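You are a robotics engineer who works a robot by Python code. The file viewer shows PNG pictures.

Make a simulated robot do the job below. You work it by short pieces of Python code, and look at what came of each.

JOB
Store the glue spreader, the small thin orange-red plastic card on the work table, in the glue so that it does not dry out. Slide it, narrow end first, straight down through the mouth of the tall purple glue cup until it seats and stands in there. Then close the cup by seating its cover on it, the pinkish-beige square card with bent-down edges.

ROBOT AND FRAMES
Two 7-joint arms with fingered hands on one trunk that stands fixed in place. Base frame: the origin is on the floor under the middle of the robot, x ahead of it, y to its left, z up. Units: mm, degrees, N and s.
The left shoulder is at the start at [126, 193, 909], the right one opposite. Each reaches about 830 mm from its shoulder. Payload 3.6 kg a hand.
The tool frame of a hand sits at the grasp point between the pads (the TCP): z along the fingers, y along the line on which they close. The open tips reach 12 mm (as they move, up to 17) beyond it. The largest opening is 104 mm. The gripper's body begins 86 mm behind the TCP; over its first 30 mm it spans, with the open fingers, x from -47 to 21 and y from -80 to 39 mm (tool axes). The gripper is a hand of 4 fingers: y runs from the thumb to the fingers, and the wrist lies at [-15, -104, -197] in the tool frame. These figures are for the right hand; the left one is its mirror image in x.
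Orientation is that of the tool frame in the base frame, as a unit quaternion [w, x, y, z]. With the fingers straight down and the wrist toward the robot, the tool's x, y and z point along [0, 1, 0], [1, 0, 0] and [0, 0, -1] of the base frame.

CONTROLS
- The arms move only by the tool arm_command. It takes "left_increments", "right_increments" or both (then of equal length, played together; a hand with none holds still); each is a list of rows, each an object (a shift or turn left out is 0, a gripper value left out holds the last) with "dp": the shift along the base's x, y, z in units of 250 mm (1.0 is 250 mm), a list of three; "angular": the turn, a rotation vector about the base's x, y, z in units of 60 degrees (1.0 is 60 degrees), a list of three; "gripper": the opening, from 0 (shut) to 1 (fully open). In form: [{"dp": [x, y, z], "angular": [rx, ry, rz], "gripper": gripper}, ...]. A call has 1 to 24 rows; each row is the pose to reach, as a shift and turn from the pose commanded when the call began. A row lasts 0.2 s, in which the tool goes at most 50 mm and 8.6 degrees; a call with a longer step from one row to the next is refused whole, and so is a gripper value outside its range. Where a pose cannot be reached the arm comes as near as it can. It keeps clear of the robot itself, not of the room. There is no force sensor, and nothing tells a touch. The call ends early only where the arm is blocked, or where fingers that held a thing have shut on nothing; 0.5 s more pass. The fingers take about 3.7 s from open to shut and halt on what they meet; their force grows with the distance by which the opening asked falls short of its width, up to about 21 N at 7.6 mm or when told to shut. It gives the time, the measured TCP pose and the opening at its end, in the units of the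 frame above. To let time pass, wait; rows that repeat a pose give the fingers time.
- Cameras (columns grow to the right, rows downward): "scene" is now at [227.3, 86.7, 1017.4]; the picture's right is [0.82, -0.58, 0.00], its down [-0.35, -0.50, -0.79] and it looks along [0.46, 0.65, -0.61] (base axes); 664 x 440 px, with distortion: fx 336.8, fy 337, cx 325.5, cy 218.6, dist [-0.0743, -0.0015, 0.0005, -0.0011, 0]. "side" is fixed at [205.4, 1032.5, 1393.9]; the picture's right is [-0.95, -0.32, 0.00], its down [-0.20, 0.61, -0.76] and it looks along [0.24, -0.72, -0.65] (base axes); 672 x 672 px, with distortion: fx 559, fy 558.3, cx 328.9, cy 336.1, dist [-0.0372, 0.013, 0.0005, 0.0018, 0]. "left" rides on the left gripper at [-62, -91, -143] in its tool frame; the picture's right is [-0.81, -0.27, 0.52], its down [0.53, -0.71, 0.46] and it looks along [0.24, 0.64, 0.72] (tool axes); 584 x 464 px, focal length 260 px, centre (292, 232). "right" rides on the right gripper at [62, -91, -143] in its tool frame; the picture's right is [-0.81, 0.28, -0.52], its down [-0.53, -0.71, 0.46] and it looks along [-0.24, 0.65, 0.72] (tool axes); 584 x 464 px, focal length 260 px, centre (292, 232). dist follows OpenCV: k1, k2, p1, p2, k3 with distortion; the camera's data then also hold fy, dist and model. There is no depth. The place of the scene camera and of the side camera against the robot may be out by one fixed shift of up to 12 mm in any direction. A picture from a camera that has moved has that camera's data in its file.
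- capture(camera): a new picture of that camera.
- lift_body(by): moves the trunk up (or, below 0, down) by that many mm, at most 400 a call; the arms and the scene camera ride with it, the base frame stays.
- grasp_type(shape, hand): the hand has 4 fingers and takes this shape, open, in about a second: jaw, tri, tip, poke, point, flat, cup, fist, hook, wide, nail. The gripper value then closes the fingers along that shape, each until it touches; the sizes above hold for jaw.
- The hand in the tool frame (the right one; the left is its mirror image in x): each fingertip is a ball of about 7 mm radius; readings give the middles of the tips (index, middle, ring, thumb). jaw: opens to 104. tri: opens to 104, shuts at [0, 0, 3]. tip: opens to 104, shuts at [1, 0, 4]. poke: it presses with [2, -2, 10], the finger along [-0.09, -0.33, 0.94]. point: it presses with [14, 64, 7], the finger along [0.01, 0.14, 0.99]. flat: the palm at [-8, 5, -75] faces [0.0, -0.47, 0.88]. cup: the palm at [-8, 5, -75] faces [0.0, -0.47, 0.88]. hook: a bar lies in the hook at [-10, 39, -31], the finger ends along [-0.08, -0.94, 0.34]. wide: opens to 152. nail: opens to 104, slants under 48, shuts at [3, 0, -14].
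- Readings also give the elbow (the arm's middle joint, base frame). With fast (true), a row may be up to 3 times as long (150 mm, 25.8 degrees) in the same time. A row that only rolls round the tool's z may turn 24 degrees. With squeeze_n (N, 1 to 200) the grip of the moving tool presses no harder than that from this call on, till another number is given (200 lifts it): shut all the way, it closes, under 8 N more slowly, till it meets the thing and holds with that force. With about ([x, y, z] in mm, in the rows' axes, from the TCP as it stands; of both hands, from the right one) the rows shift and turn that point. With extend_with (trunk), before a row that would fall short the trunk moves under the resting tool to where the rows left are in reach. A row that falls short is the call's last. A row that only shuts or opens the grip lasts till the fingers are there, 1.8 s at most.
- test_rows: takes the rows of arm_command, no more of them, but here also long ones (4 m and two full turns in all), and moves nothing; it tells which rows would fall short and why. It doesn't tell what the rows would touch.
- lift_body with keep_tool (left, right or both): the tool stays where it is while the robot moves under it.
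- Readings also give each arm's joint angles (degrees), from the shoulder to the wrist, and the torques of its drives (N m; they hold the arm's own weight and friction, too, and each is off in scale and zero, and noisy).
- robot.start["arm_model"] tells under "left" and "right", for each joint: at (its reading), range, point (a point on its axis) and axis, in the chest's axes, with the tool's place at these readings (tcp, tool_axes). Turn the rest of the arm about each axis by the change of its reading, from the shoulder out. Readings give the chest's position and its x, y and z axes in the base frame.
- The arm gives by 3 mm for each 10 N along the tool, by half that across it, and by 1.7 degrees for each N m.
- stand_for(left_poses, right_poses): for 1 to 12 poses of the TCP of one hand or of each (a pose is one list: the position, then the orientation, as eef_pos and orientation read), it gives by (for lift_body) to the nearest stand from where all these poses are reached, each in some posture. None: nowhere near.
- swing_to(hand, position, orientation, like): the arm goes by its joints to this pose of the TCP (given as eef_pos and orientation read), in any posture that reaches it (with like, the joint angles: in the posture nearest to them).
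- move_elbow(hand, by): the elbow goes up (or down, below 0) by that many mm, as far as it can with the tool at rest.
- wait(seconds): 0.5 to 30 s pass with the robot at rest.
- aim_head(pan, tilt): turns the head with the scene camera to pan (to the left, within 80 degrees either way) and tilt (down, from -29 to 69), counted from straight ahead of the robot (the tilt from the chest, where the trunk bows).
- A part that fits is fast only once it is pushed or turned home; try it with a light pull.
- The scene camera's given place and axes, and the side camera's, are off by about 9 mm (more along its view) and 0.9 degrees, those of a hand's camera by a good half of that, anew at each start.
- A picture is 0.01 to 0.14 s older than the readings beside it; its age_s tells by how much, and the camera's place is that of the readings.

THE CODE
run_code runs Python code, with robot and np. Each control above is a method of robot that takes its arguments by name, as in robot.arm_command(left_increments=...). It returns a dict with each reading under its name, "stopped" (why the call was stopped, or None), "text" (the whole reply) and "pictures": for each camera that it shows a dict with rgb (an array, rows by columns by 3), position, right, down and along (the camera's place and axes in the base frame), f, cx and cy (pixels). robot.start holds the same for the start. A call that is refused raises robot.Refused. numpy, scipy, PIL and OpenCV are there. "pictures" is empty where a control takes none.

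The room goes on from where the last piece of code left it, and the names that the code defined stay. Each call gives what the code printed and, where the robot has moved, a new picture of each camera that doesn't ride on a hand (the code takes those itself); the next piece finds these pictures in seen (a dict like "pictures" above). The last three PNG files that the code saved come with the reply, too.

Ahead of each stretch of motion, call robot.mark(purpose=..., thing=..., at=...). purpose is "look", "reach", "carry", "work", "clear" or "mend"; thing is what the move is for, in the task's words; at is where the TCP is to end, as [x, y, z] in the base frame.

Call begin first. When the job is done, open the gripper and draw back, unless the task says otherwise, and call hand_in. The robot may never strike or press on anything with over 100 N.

Request:
begin()

```text
The code runs in /workdir/runs/start0.
time: 0.0
left_eef_pos: [380.6, 422.4, 1016.3]
left_orientation: [0.001, 0.707, 0.707, 0.0]
left_finger_gap: 103.8
left_shape: jaw
left_fingertips: [[-6.7, 58.4, 3.1], [10.7, 58.9, 4.0], [28.1, 60.1, 0.6], [0.3, -59.3, 1.6]]
left_joint angles: [46.0, 96.2, 57.9, 103.1, 101.1, -112.0, 19.8]
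left_joint torques: [4.78, 12.46, 4.45, -2.24, -0.17, 0.97, -0.25]
left_elbow: [139.7, 500.2, 967.1]
right_eef_pos: [442.6, 88.8, 999.2]
right_orientation: [0.001, 0.707, 0.707, 0.0]
right_finger_gap: 103.8
right_shape: jaw
right_fingertips: [[6.4, 57.6, 4.2], [-11.7, 59.1, 3.8], [-28.9, 59.6, 0.7], [0.0, -59.1, 1.5]]
right_joint angles: [164.0, 4.2, -65.1, 96.1, -93.5, 114.9, -90.1]
right_joint torques: [11.93, 2.72, 5.44, -2.73, -0.64, 0.1, 0.0]
right_elbow: [385.3, -189.8, 1084.6]
trunk travel left (down, up): [-144.0, 392.0]
chest position: [111.2, -0.3, 923.4]
chest axes: [[0.7349, 0.0003, -0.6782], [-0.0004, 1.0, 0.0], [0.6782, 0.0003, 0.7349]]
head pan, tilt: [54.7, 37.6]
at 0 s; pictures: scene, side
```

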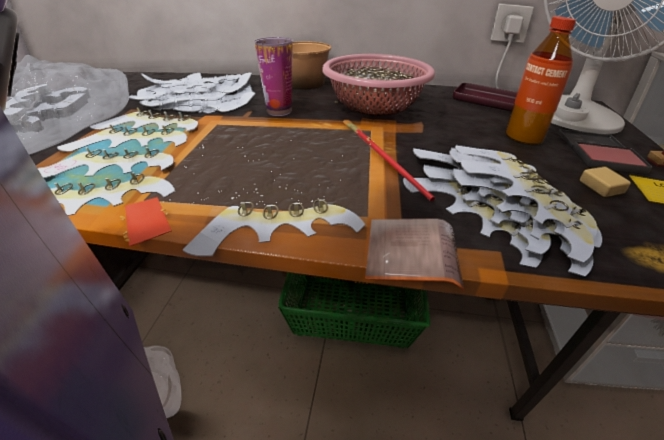

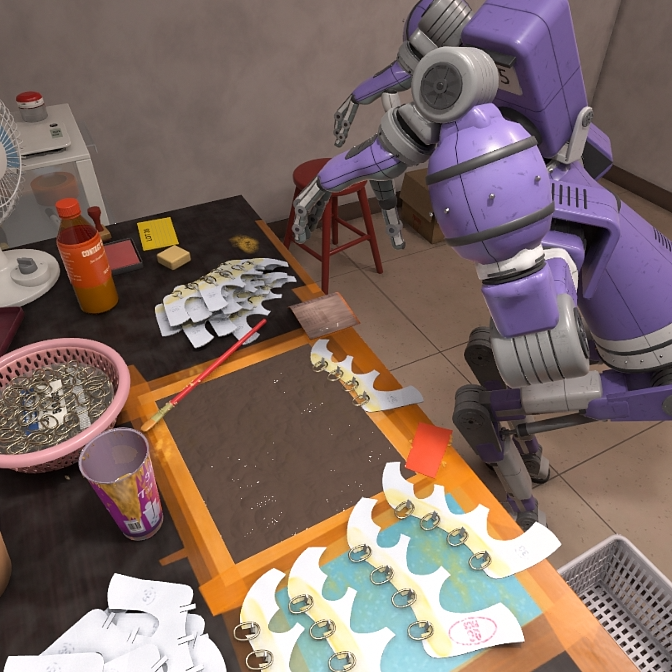

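```python
import json, cv2
from PIL import Image
s=robot.start
for k,v in s.items():
    if k not in('pictures','text'): print(k,v)
for c,p in s['pictures'].items():
    print(c,{k:v for k,v in p.items() if k!='rgb'})
def crop(p,x0,y0,x1,y1,sc,name):
    im=Image.fromarray(p['rgb'][y0:y1,x0:x1]).resize(((x1-x0)*sc,(y1-y0)*sc),Image.BICUBIC); im.save(name)
L=robot.capture(camera='left'); R=robot.capture(camera='right')
print(L['text'])
L0=L['pictures']['left'];R0=R['pictures']['right']
crop(L0,0,0,584,464,2,'L.png');crop(R0,0,0,584,464,2,'R.png')
crop(s['pictures']['scene'],0,0,664,440,2,'S.png')
```

```text
stopped None
time 0.0
left_eef_pos [380.6, 422.4, 1016.3]
left_orientation [0.001, 0.707, 0.707, 0.0]
left_finger_gap 103.8
left_shape jaw
left_fingertips [[-6.7, 58.4, 3.1], [10.7, 58.9, 4.0], [28.1, 60.1, 0.6], [0.3, -59.3, 1.6]]
left_joint angles [46.0, 96.2, 57.9, 103.1, 101.1, -112.0, 19.8]
left_joint torques [4.78, 12.46, 4.45, -2.24, -0.17, 0.97, -0.25]
left_elbow [139.7, 500.2, 967.1]
right_eef_pos [442.6, 88.8, 999.2]
right_orientation [0.001, 0.707, 0.707, 0.0]
right_finger_gap 103.8
right_shape jaw
right_fingertips [[6.4, 57.6, 4.2], [-11.7, 59.1, 3.8], [-28.9, 59.6, 0.7], [0.0, -59.1, 1.5]]
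right_joint angles [164.0, 4.2, -65.1, 96.1, -93.5, 114.9, -90.1]
right_joint torques [11.93, 2.72, 5.44, -2.73, -0.64, 0.1, 0.0]
right_elbow [385.3, -189.8, 1084.6]
trunk travel left (down, up) [-144.0, 392.0]
chest position [111.2, -0.3, 923.4]
chest axes [[0.7349, 0.0003, -0.6782], [-0.0004, 1.0, 0.0], [0.6782, 0.0003, 0.7349]]
head pan, tilt [54.7, 37.6]
arm_model {'left': {'at': [45.99, 96.15, 57.89, 103.12, 101.12, -112.01, 19.82], 'range': [[-66.0, 170.0], [-23.0, 147.0], [-147.0, 147.0], [2.0, 144.0], [-164.0, 164.0], [-115.0, 115.0], [-172.0, 172.0]], 'point': [[20.0, 124.6, 0.0], [20.0, 192.6, 0.0], [12.8, 285.7, 7.0], [-10.9, 500.2, 51.4], [-34.3, 498.8, 145.2], [-76.0, 437.3, 326.4], [-21.8, 437.3, 316.6]], 'axis': [[0.0, -1.0, 0.0], [0.6948, 0.0, 0.7192], [0.0771, -0.9942, -0.0745], [0.9686, 0.057, 0.242], [0.2127, 0.3142, -0.9252], [-0.0604, -0.9409, -0.3334], [-0.9839, -0.0002, 0.1787]], 'slides': [False, False, False, False, False, False, False], 'tcp': [134.6, 422.3, 252.3], 'tool_axes': [[-0.0002, 1.0, -0.0003], [0.7349, 0.0003, 0.6782], [0.6782, -0.0001, -0.7349]]}, 'right': {'at': [163.97, 4.16, -65.06, 96.14, -93.51, 114.9, -90.09], 'range': [[-66.0, 170.0], [-23.0, 147.0], [-147.0, 147.0], [2.0, 144.0], [-164.0, 164.0], [-115.0, 115.0], [-172.0, 172.0]], 'point': [[20.0, -124.6, 0.0], [20.0, -192.6, 0.0], [45.8, -199.4, 89.7], [94.7, -188.9, 304.3], [63.2, -104.6, 339.7], [-17.9, 73.0, 354.6], [36.2, 73.0, 344.8]], 'axis': [[0.0, -1.0, 0.0], [0.9611, 0.0, -0.2762], [0.2755, -0.0726, 0.9586], [-0.8799, -0.4206, 0.221], [-0.4144, 0.9069, 0.0761], [-0.1782, 0.0011, -0.984], [0.984, 0.0003, -0.1782]], 'slides': [False, False, False, False, False, False, False], 'tcp': [192.6, 88.1, 280.6], 'tool_axes': [[-0.0003, 1.0, -0.0003], [0.7345, 0.0005, 0.6786],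 [0.6786, 0.0, -0.7345]]}}
scene {'position': array([ 227.3,   86.7, 1017.4]), 'right': array([ 0.8161, -0.5779,  0.    ]), 'down': array([-0.353 , -0.4985, -0.7918]), 'along': array([ 0.4576,  0.6462, -0.6108]), 'f': 336.8, 'cx': 325.5, 'cy': 218.6, 'fy': 337.0, 'dist': array([-0.0743, -0.0015,  0.0005, -0.0011,  0.    ]), 'model': 'radial', 'age_s': 0.039}
right {'position': array([ 351.3,  148.8, 1142.4]), 'right': array([ 0.2755, -0.8099,  0.5178]), 'down': array([-0.7125, -0.5337, -0.4556]), 'along': array([ 0.6453, -0.2434, -0.724 ]), 'f': 259.9, 'cx': 292.0, 'cy': 232.0, 'age_s': 0.025}
left {'position': array([ 289.2,  360.2, 1160.6]), 'right': array([-0.2737, -0.8108, -0.5175]), 'down': array([-0.7134,  0.5319, -0.4563]), 'along': array([ 0.6452,  0.2443, -0.7239]), 'f': 259.9, 'cx': 292.0, 'cy': 232.0, 'age_s': 0.023}
side {'position': array([ 205.4, 1032.5, 1393.9]), 'right': array([-0.9484, -0.3171,  0.    ]), 'down': array([-0.2047,  0.6123, -0.7636]), 'along': array([ 0.2422, -0.7242, -0.6456]), 'f': 559.0, 'cx': 328.9, 'cy': 336.1, 'fy': 558.3, 'dist': array([-0.0372,  0.013 ,  0.0005,  0.0018,  0.    ]), 'model': 'radial', 'age_s': 0.119}
taken
at 0 s; pictures: L.png, R.png, S.png
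```

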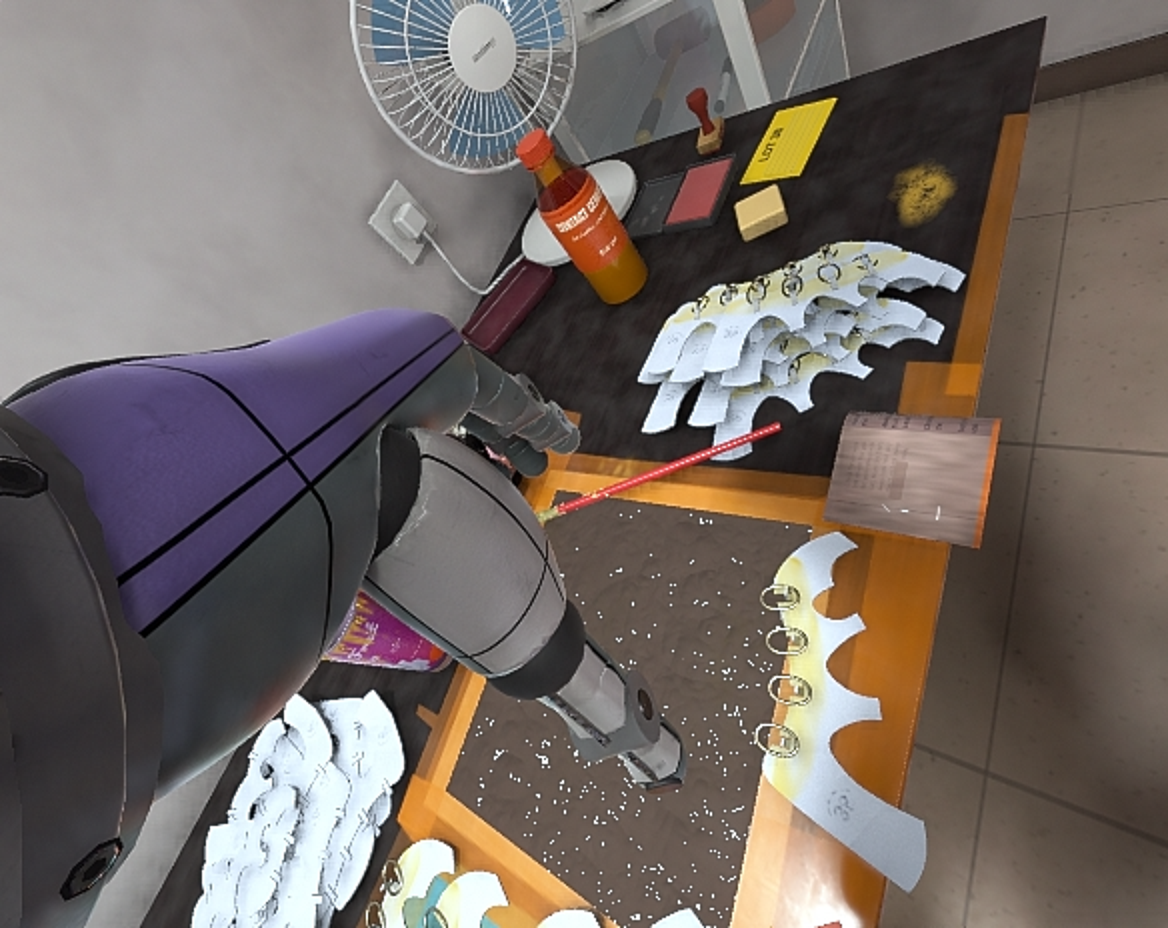

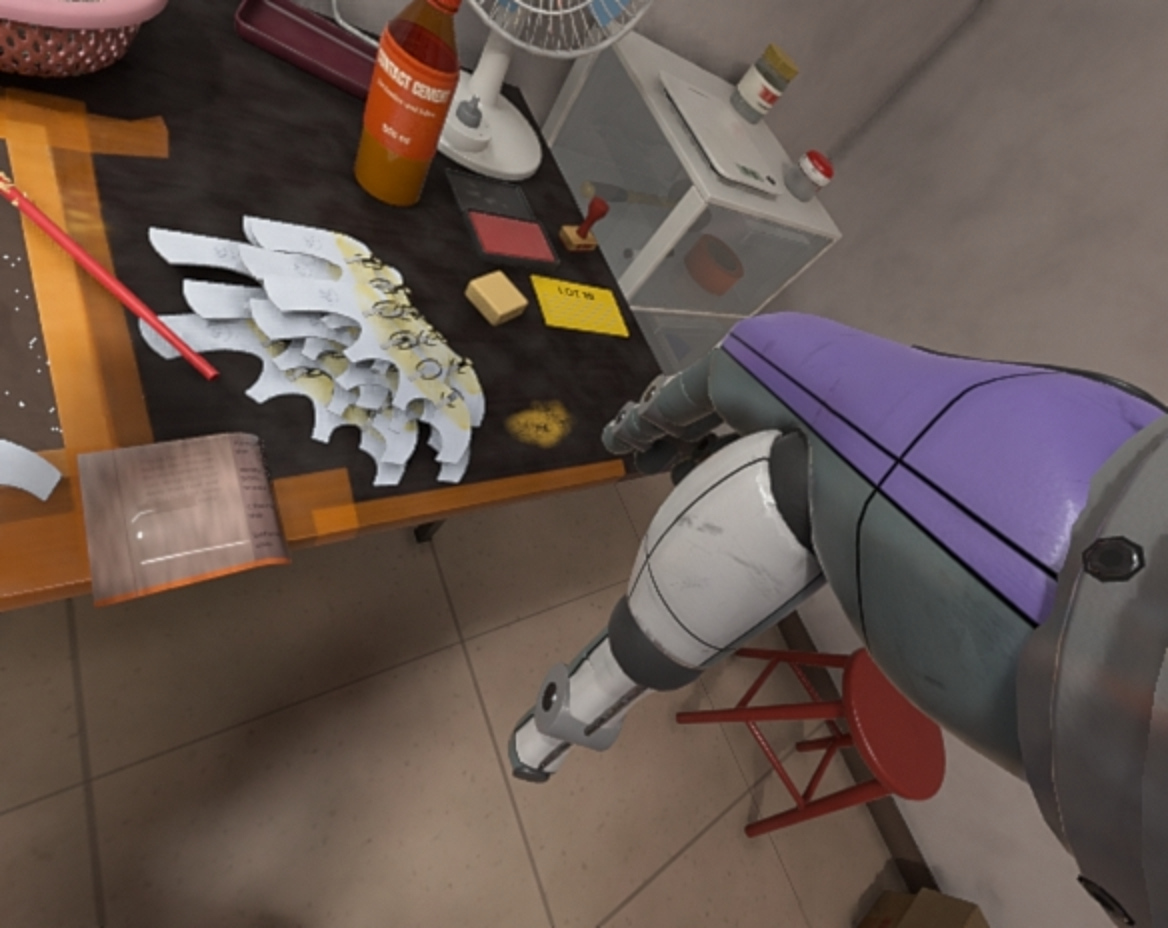

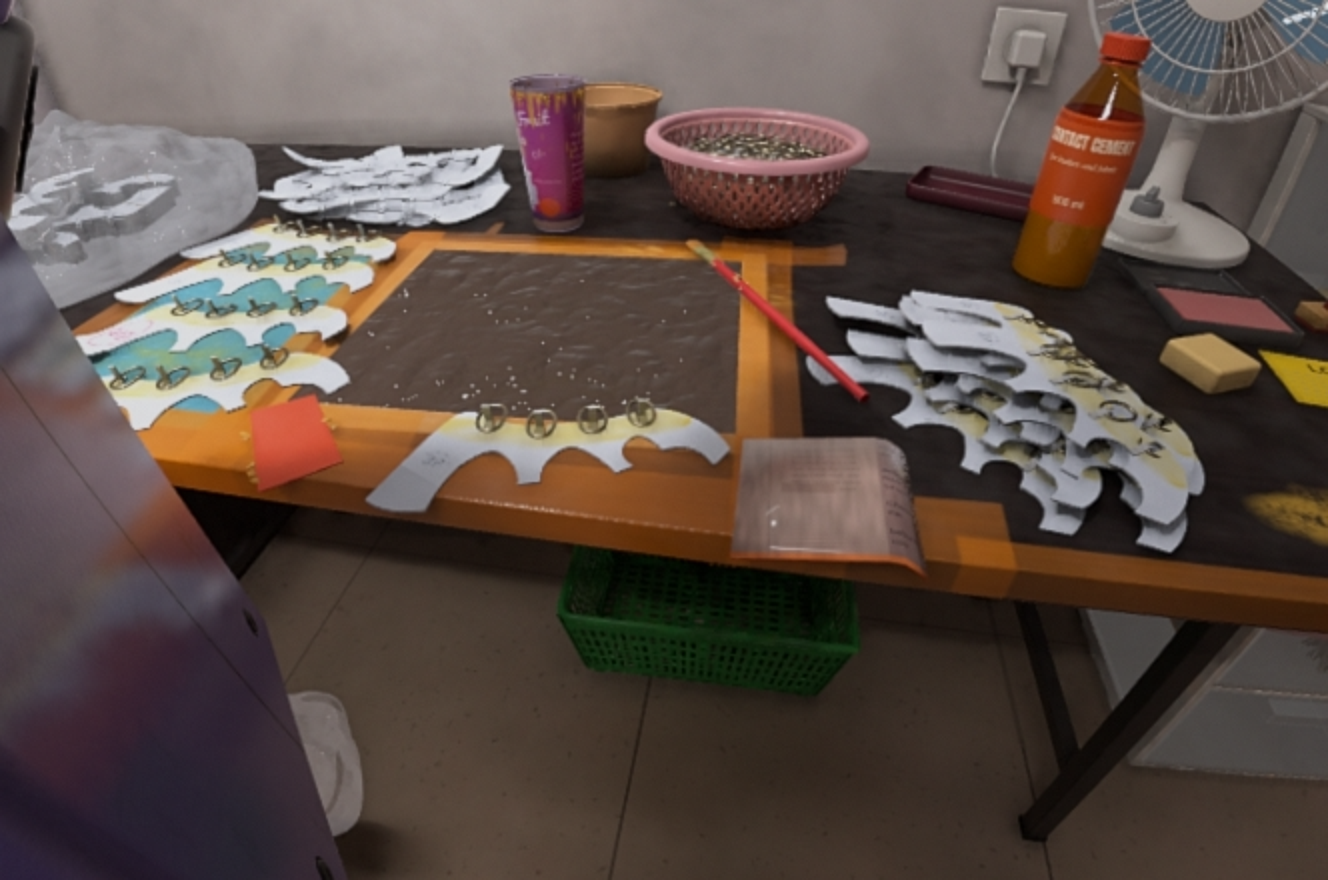

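```python
from PIL import ImageDraw
def avgcap(cam,n=6):
    ps=[robot.capture(camera=cam)['pictures'][cam] for _ in range(n)]
    p=dict(ps[0]); p['rgb']=np.mean([q['rgb'].astype(float) for q in ps],0).round().astype(np.uint8); return p
P0={c:avgcap(c) for c in ['scene','side','left','right']}
def zoom(p,x0,y0,x1,y1,sc,pts=None,step=10,gamma=1):
    a=p['rgb'][y0:y1,x0:x1]
    if gamma!=1: a=(255*(a/255.)**gamma).astype(np.uint8)
    im=Image.fromarray(a).resize((a.shape[1]*sc,a.shape[0]*sc),Image.BICUBIC)
    d=ImageDraw.Draw(im)
    for x in range((x0//step+1)*step,x1,step):
        X=(x-x0+.5)*sc; d.line([X,0,X,8],fill=(0,255,0)); d.text((X+2,8),str(x),fill=(0,255,0))
    for y in range((y0//step+1)*step,y1,step):
        Y=(y-y0+.5)*sc; d.line([0,Y,8,Y],fill=(0,255,0)); d.text((10,Y-4),str(y),fill=(0,255,0))
    if pts is not None:
        for u,v in pts:
            X=(u-x0+.5)*sc;Y=(v-y0+.5)*sc; d.ellipse([X-1.5,Y-1.5,X+1.5,Y+1.5],fill=(0,255,255))
    return im
def hcat(ims,name):
    W=sum(i.width for i in ims);H=max(i.height for i in ims);o=Image.new('RGB',(W,H));x=0
    for i in ims:o.paste(i,(x,0));x+=i.width
    o.save(name)
hcat([zoom(P0['scene'],110,185,190,265,10),zoom(P0['side'],390,410,470,490,10)],'a.png')
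hcat([zoom(P0['scene'],355,205,475,305,7),zoom(P0['side'],280,275,370,355,8)],'b.png')
hcat([zoom(P0['scene'],240,25,310,125,8),zoom(P0['side'],65,415,185,550,6)],'c.png')
```

```text
at 0 s; pictures: a.png, b.png, c.png
```

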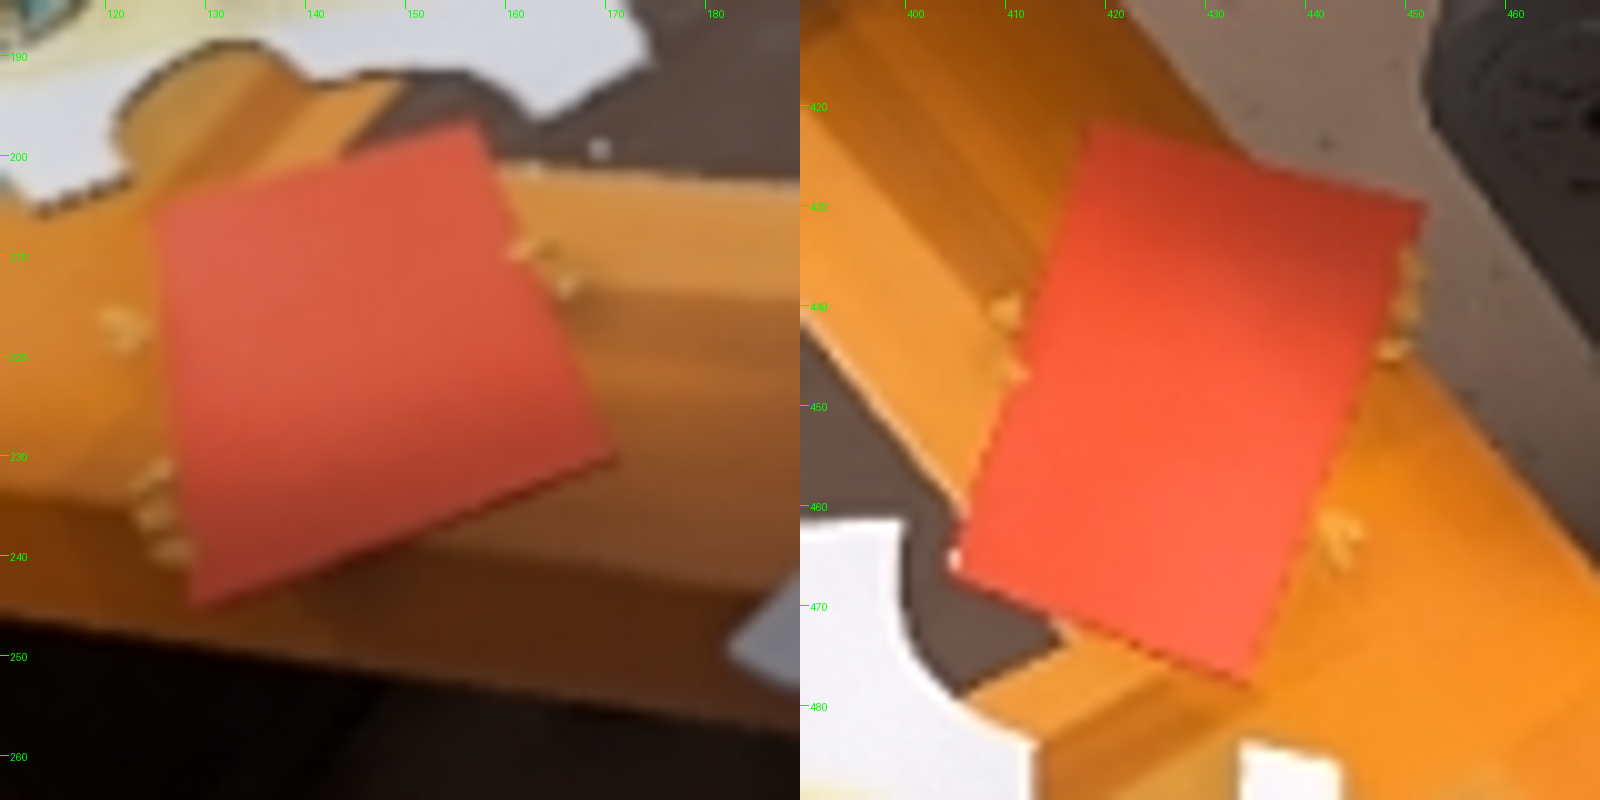

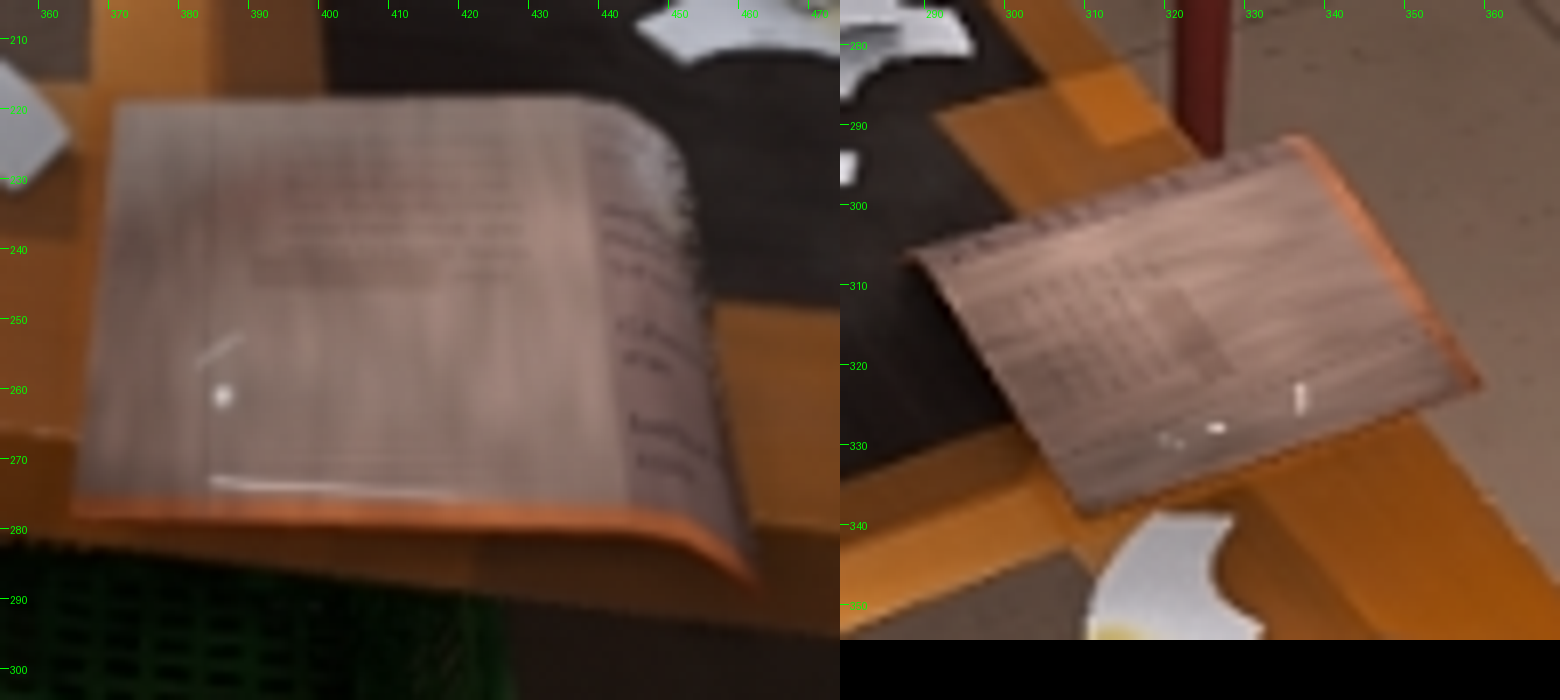

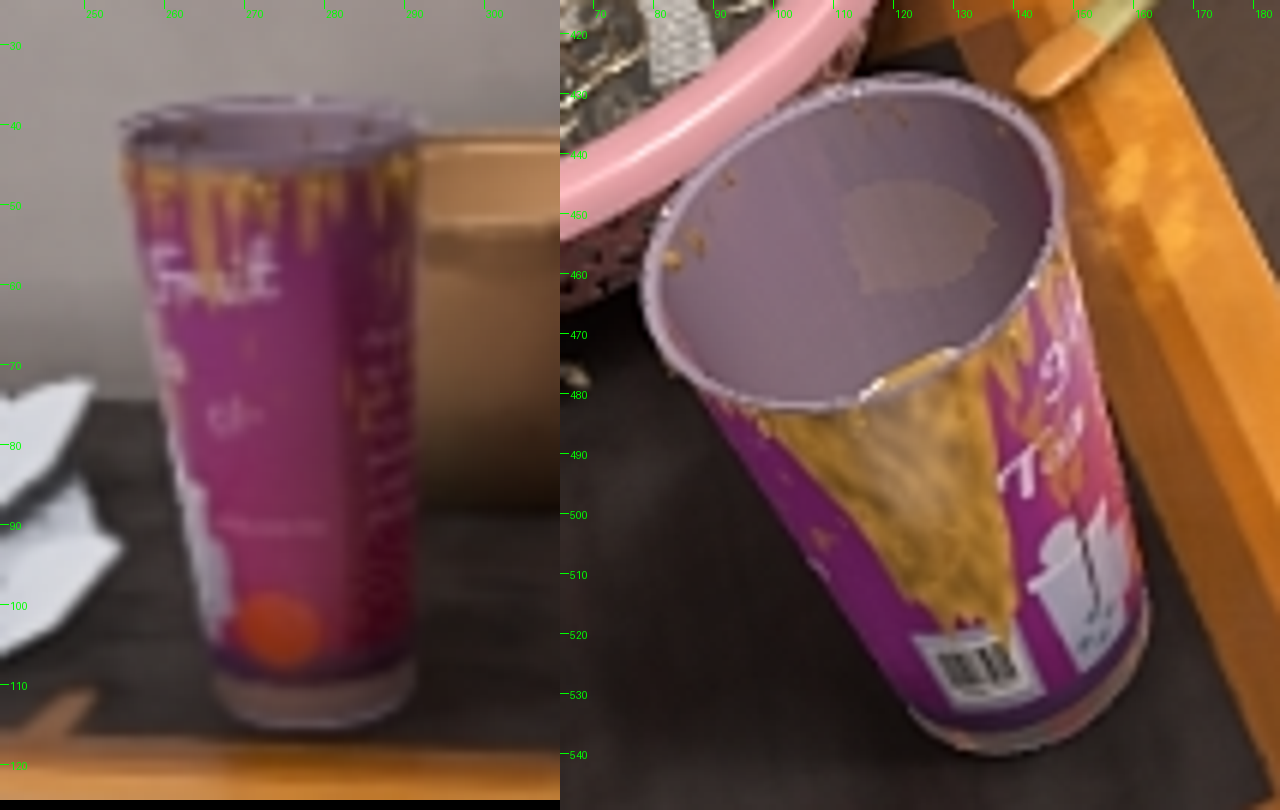

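```python
from scipy.spatial.transform import Rotation as Rot
from scipy.optimize import least_squares
np.set_printoptions(precision=2,suppress=True,linewidth=160)
def Kof(p): return np.array([[p['f'],0,p['cx']],[0,p.get('fy',p['f']),p['cy']],[0,0,1.]])
def Rof(p):
    M=np.array([p['right'],p['down'],p['along']]).T; U,_,V=np.linalg.svd(M); return U@V
def ray(p,uv):
    n=cv2.undistortPoints(np.array([[uv]],float),Kof(p),np.array(p.get('dist',np.zeros(5)),float))[0,0]
    d=Rof(p)@np.array([n[0],n[1],1]); return np.array(p['position'],float),d/np.linalg.norm(d)
def proj(p,X):
    X=np.atleast_2d(np.array(X,float)); Xc=(X-p['position'])@Rof(p)
    return cv2.projectPoints(Xc,np.zeros(3),np.zeros(3),Kof(p),np.array(p.get('dist',np.zeros(5)),float))[0][:,0]
def tri(obs):
    A=np.zeros((3,3));b=np.zeros(3)
    rs=[ray(p,uv) for p,uv in obs]
    for o,d in rs:
        M=np.eye(3)-np.outer(d,d);A+=M;b+=M@o
    X=np.linalg.solve(A,b); return X,[round(float(np.linalg.norm(np.cross(X-o,d))),1) for o,d in rs]
def onz(p,uv,z):
    o,d=ray(p,uv); return o+d*(z-o[2])/d[2]
sc,sd=P0['scene'],P0['side']
for n,a,b in [('s1',(124.6,205.3),(434.7,478)),('s2',(157,196.2),(404,466.7)),('s3',(171.3,230),(418.7,421.2)),('s4',(128.8,245.3),(452.3,429.8)),
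 ('c1',(371,218.8),(309.8,339)),('c2',(364.7,278.3),(359.8,322.5)),('cup',(273,40.2),(113.3,454.8))]:
    print(n,tri([(sc,a),(sd,b)]))
zoom(P0['left'],300,160,520,464,5,step=20).save('a.png')
zoom(P0['right'],0,80,330,320,5,step=20).save('b.png')
zoom(P0['side'],120,200,460,490,5,step=20).save('c.png')
```

```text
s1 (array([213.85, 553.19, 752.94]), [0.7, 0.7])
s2 (array([257.81, 548.29, 753.48]), [0.6, 0.6])
s3 (array([254.71, 459.  , 752.81]), [0.1, 0.1])
s4 (array([203.82, 459.84, 752.81]), [0.1, 0.1])
c1 (array([474.24, 332.58, 752.98]), [1.0, 1.0])
c2 (array([402.57, 259.81, 752.37]), [2.0, 2.0])
cup (array([559.71, 740.93, 896.9 ]), [5.0, 5.0])
at 0 s; pictures: a.png, b.png, c.png
```

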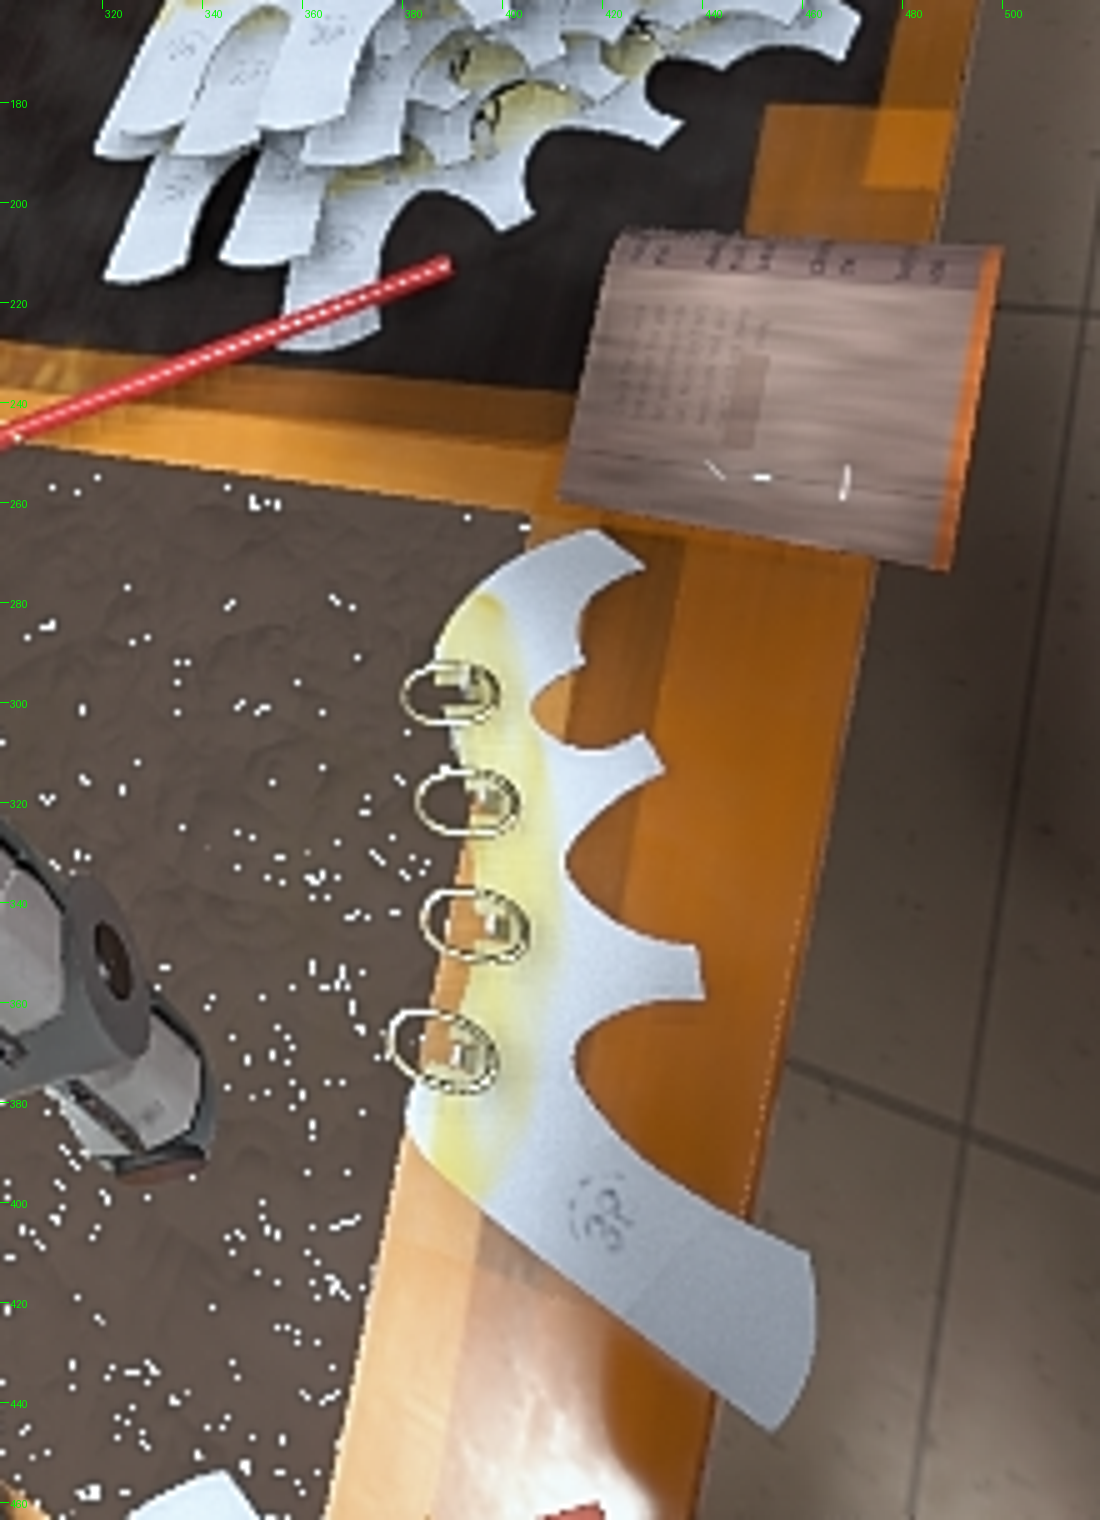

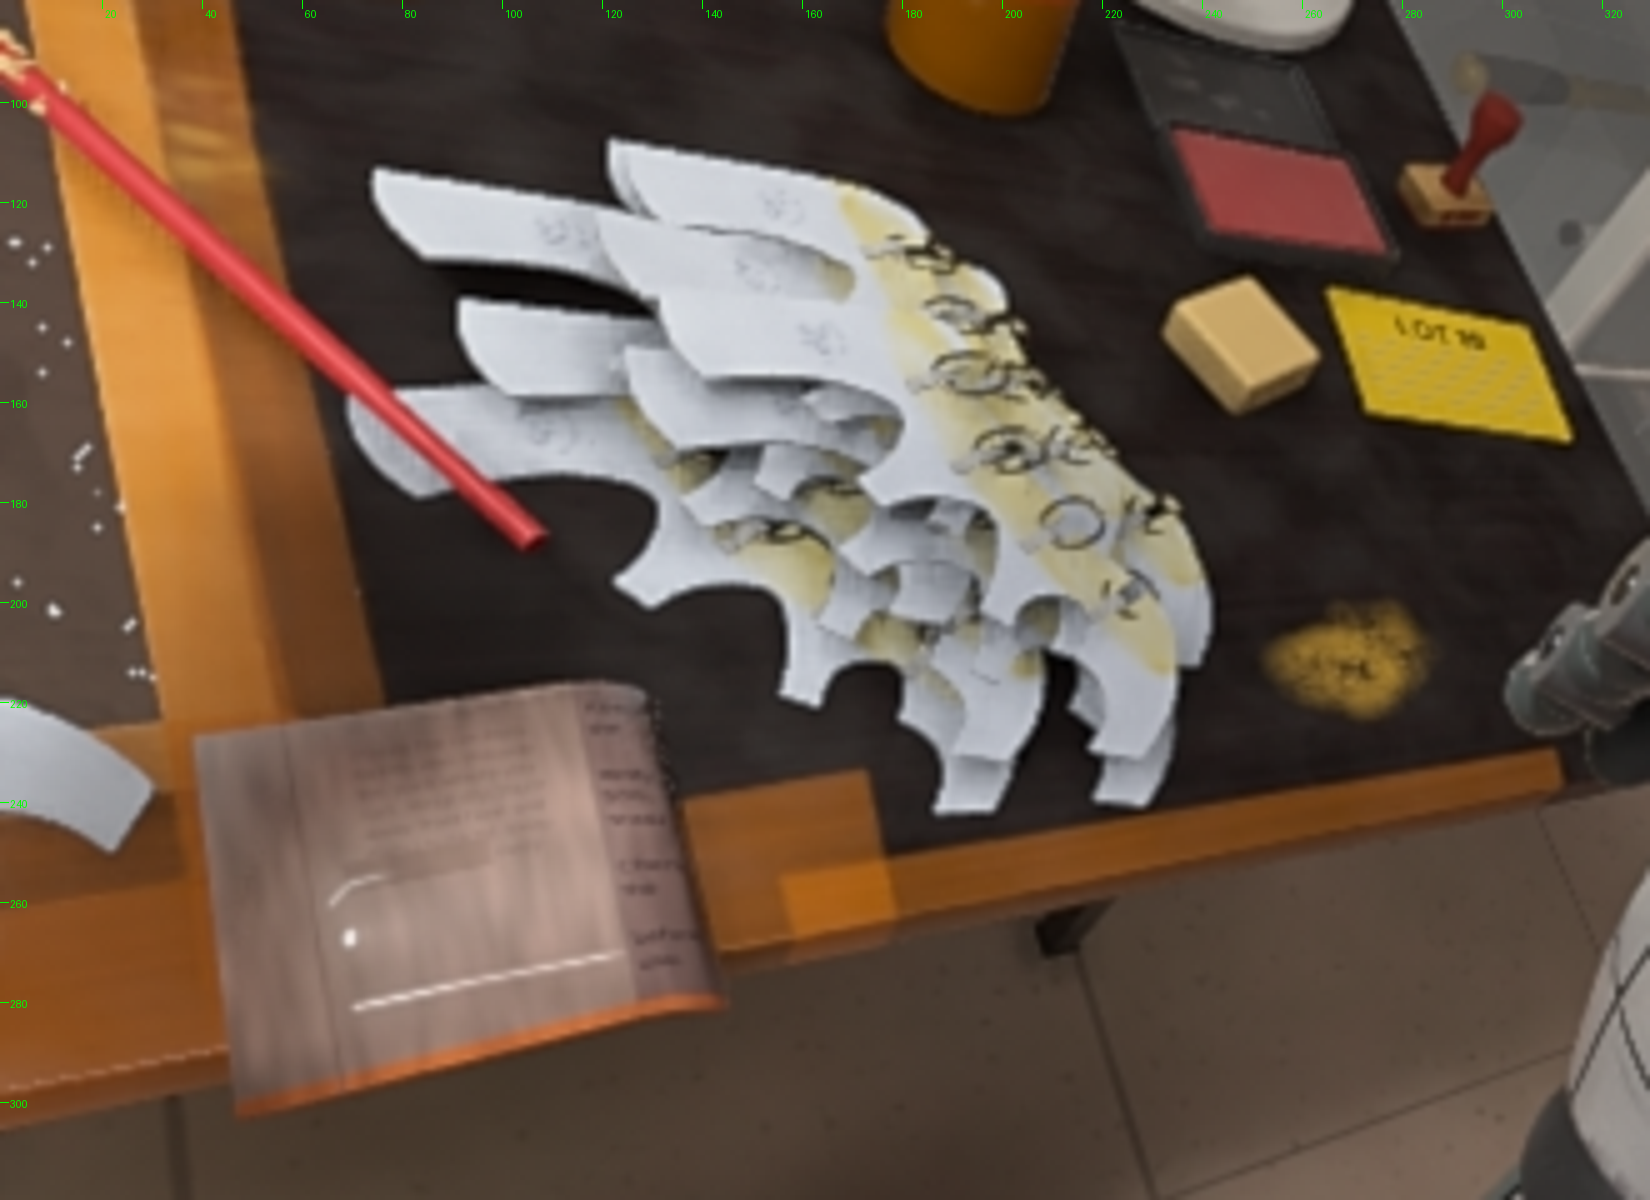

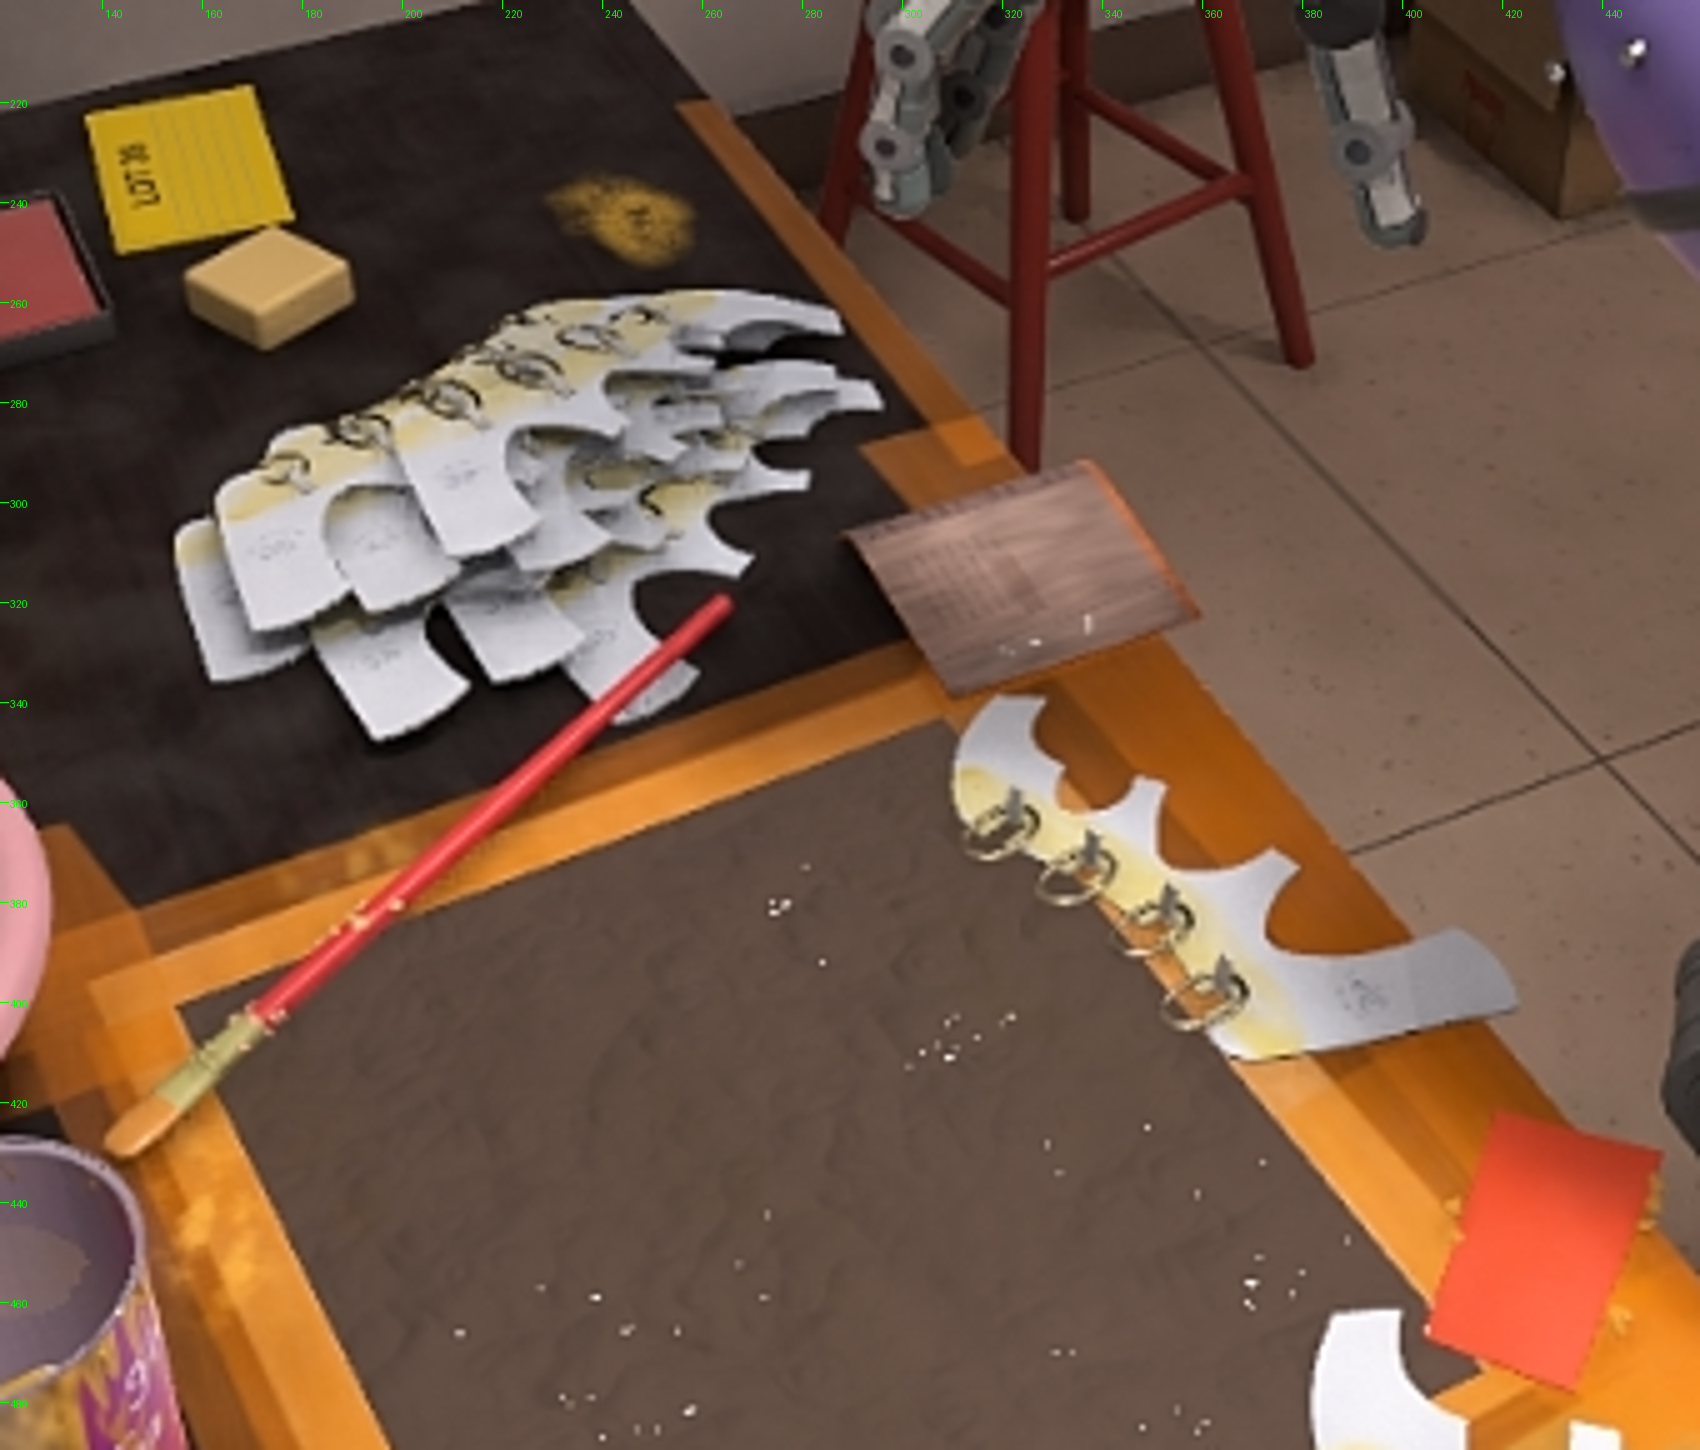

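```python
zoom(P0['scene'],340,100,664,320,5,step=20).save('a.png')
zoom(P0['scene'],40,90,370,290,5,step=20).save('b.png')
hcat([zoom(P0['left'],340,0,530,160,5,step=20),zoom(P0['left'],150,290,290,464,5,step=20)],'c.png')
```

```text
at 0 s; pictures: a.png, b.png, c.png
```

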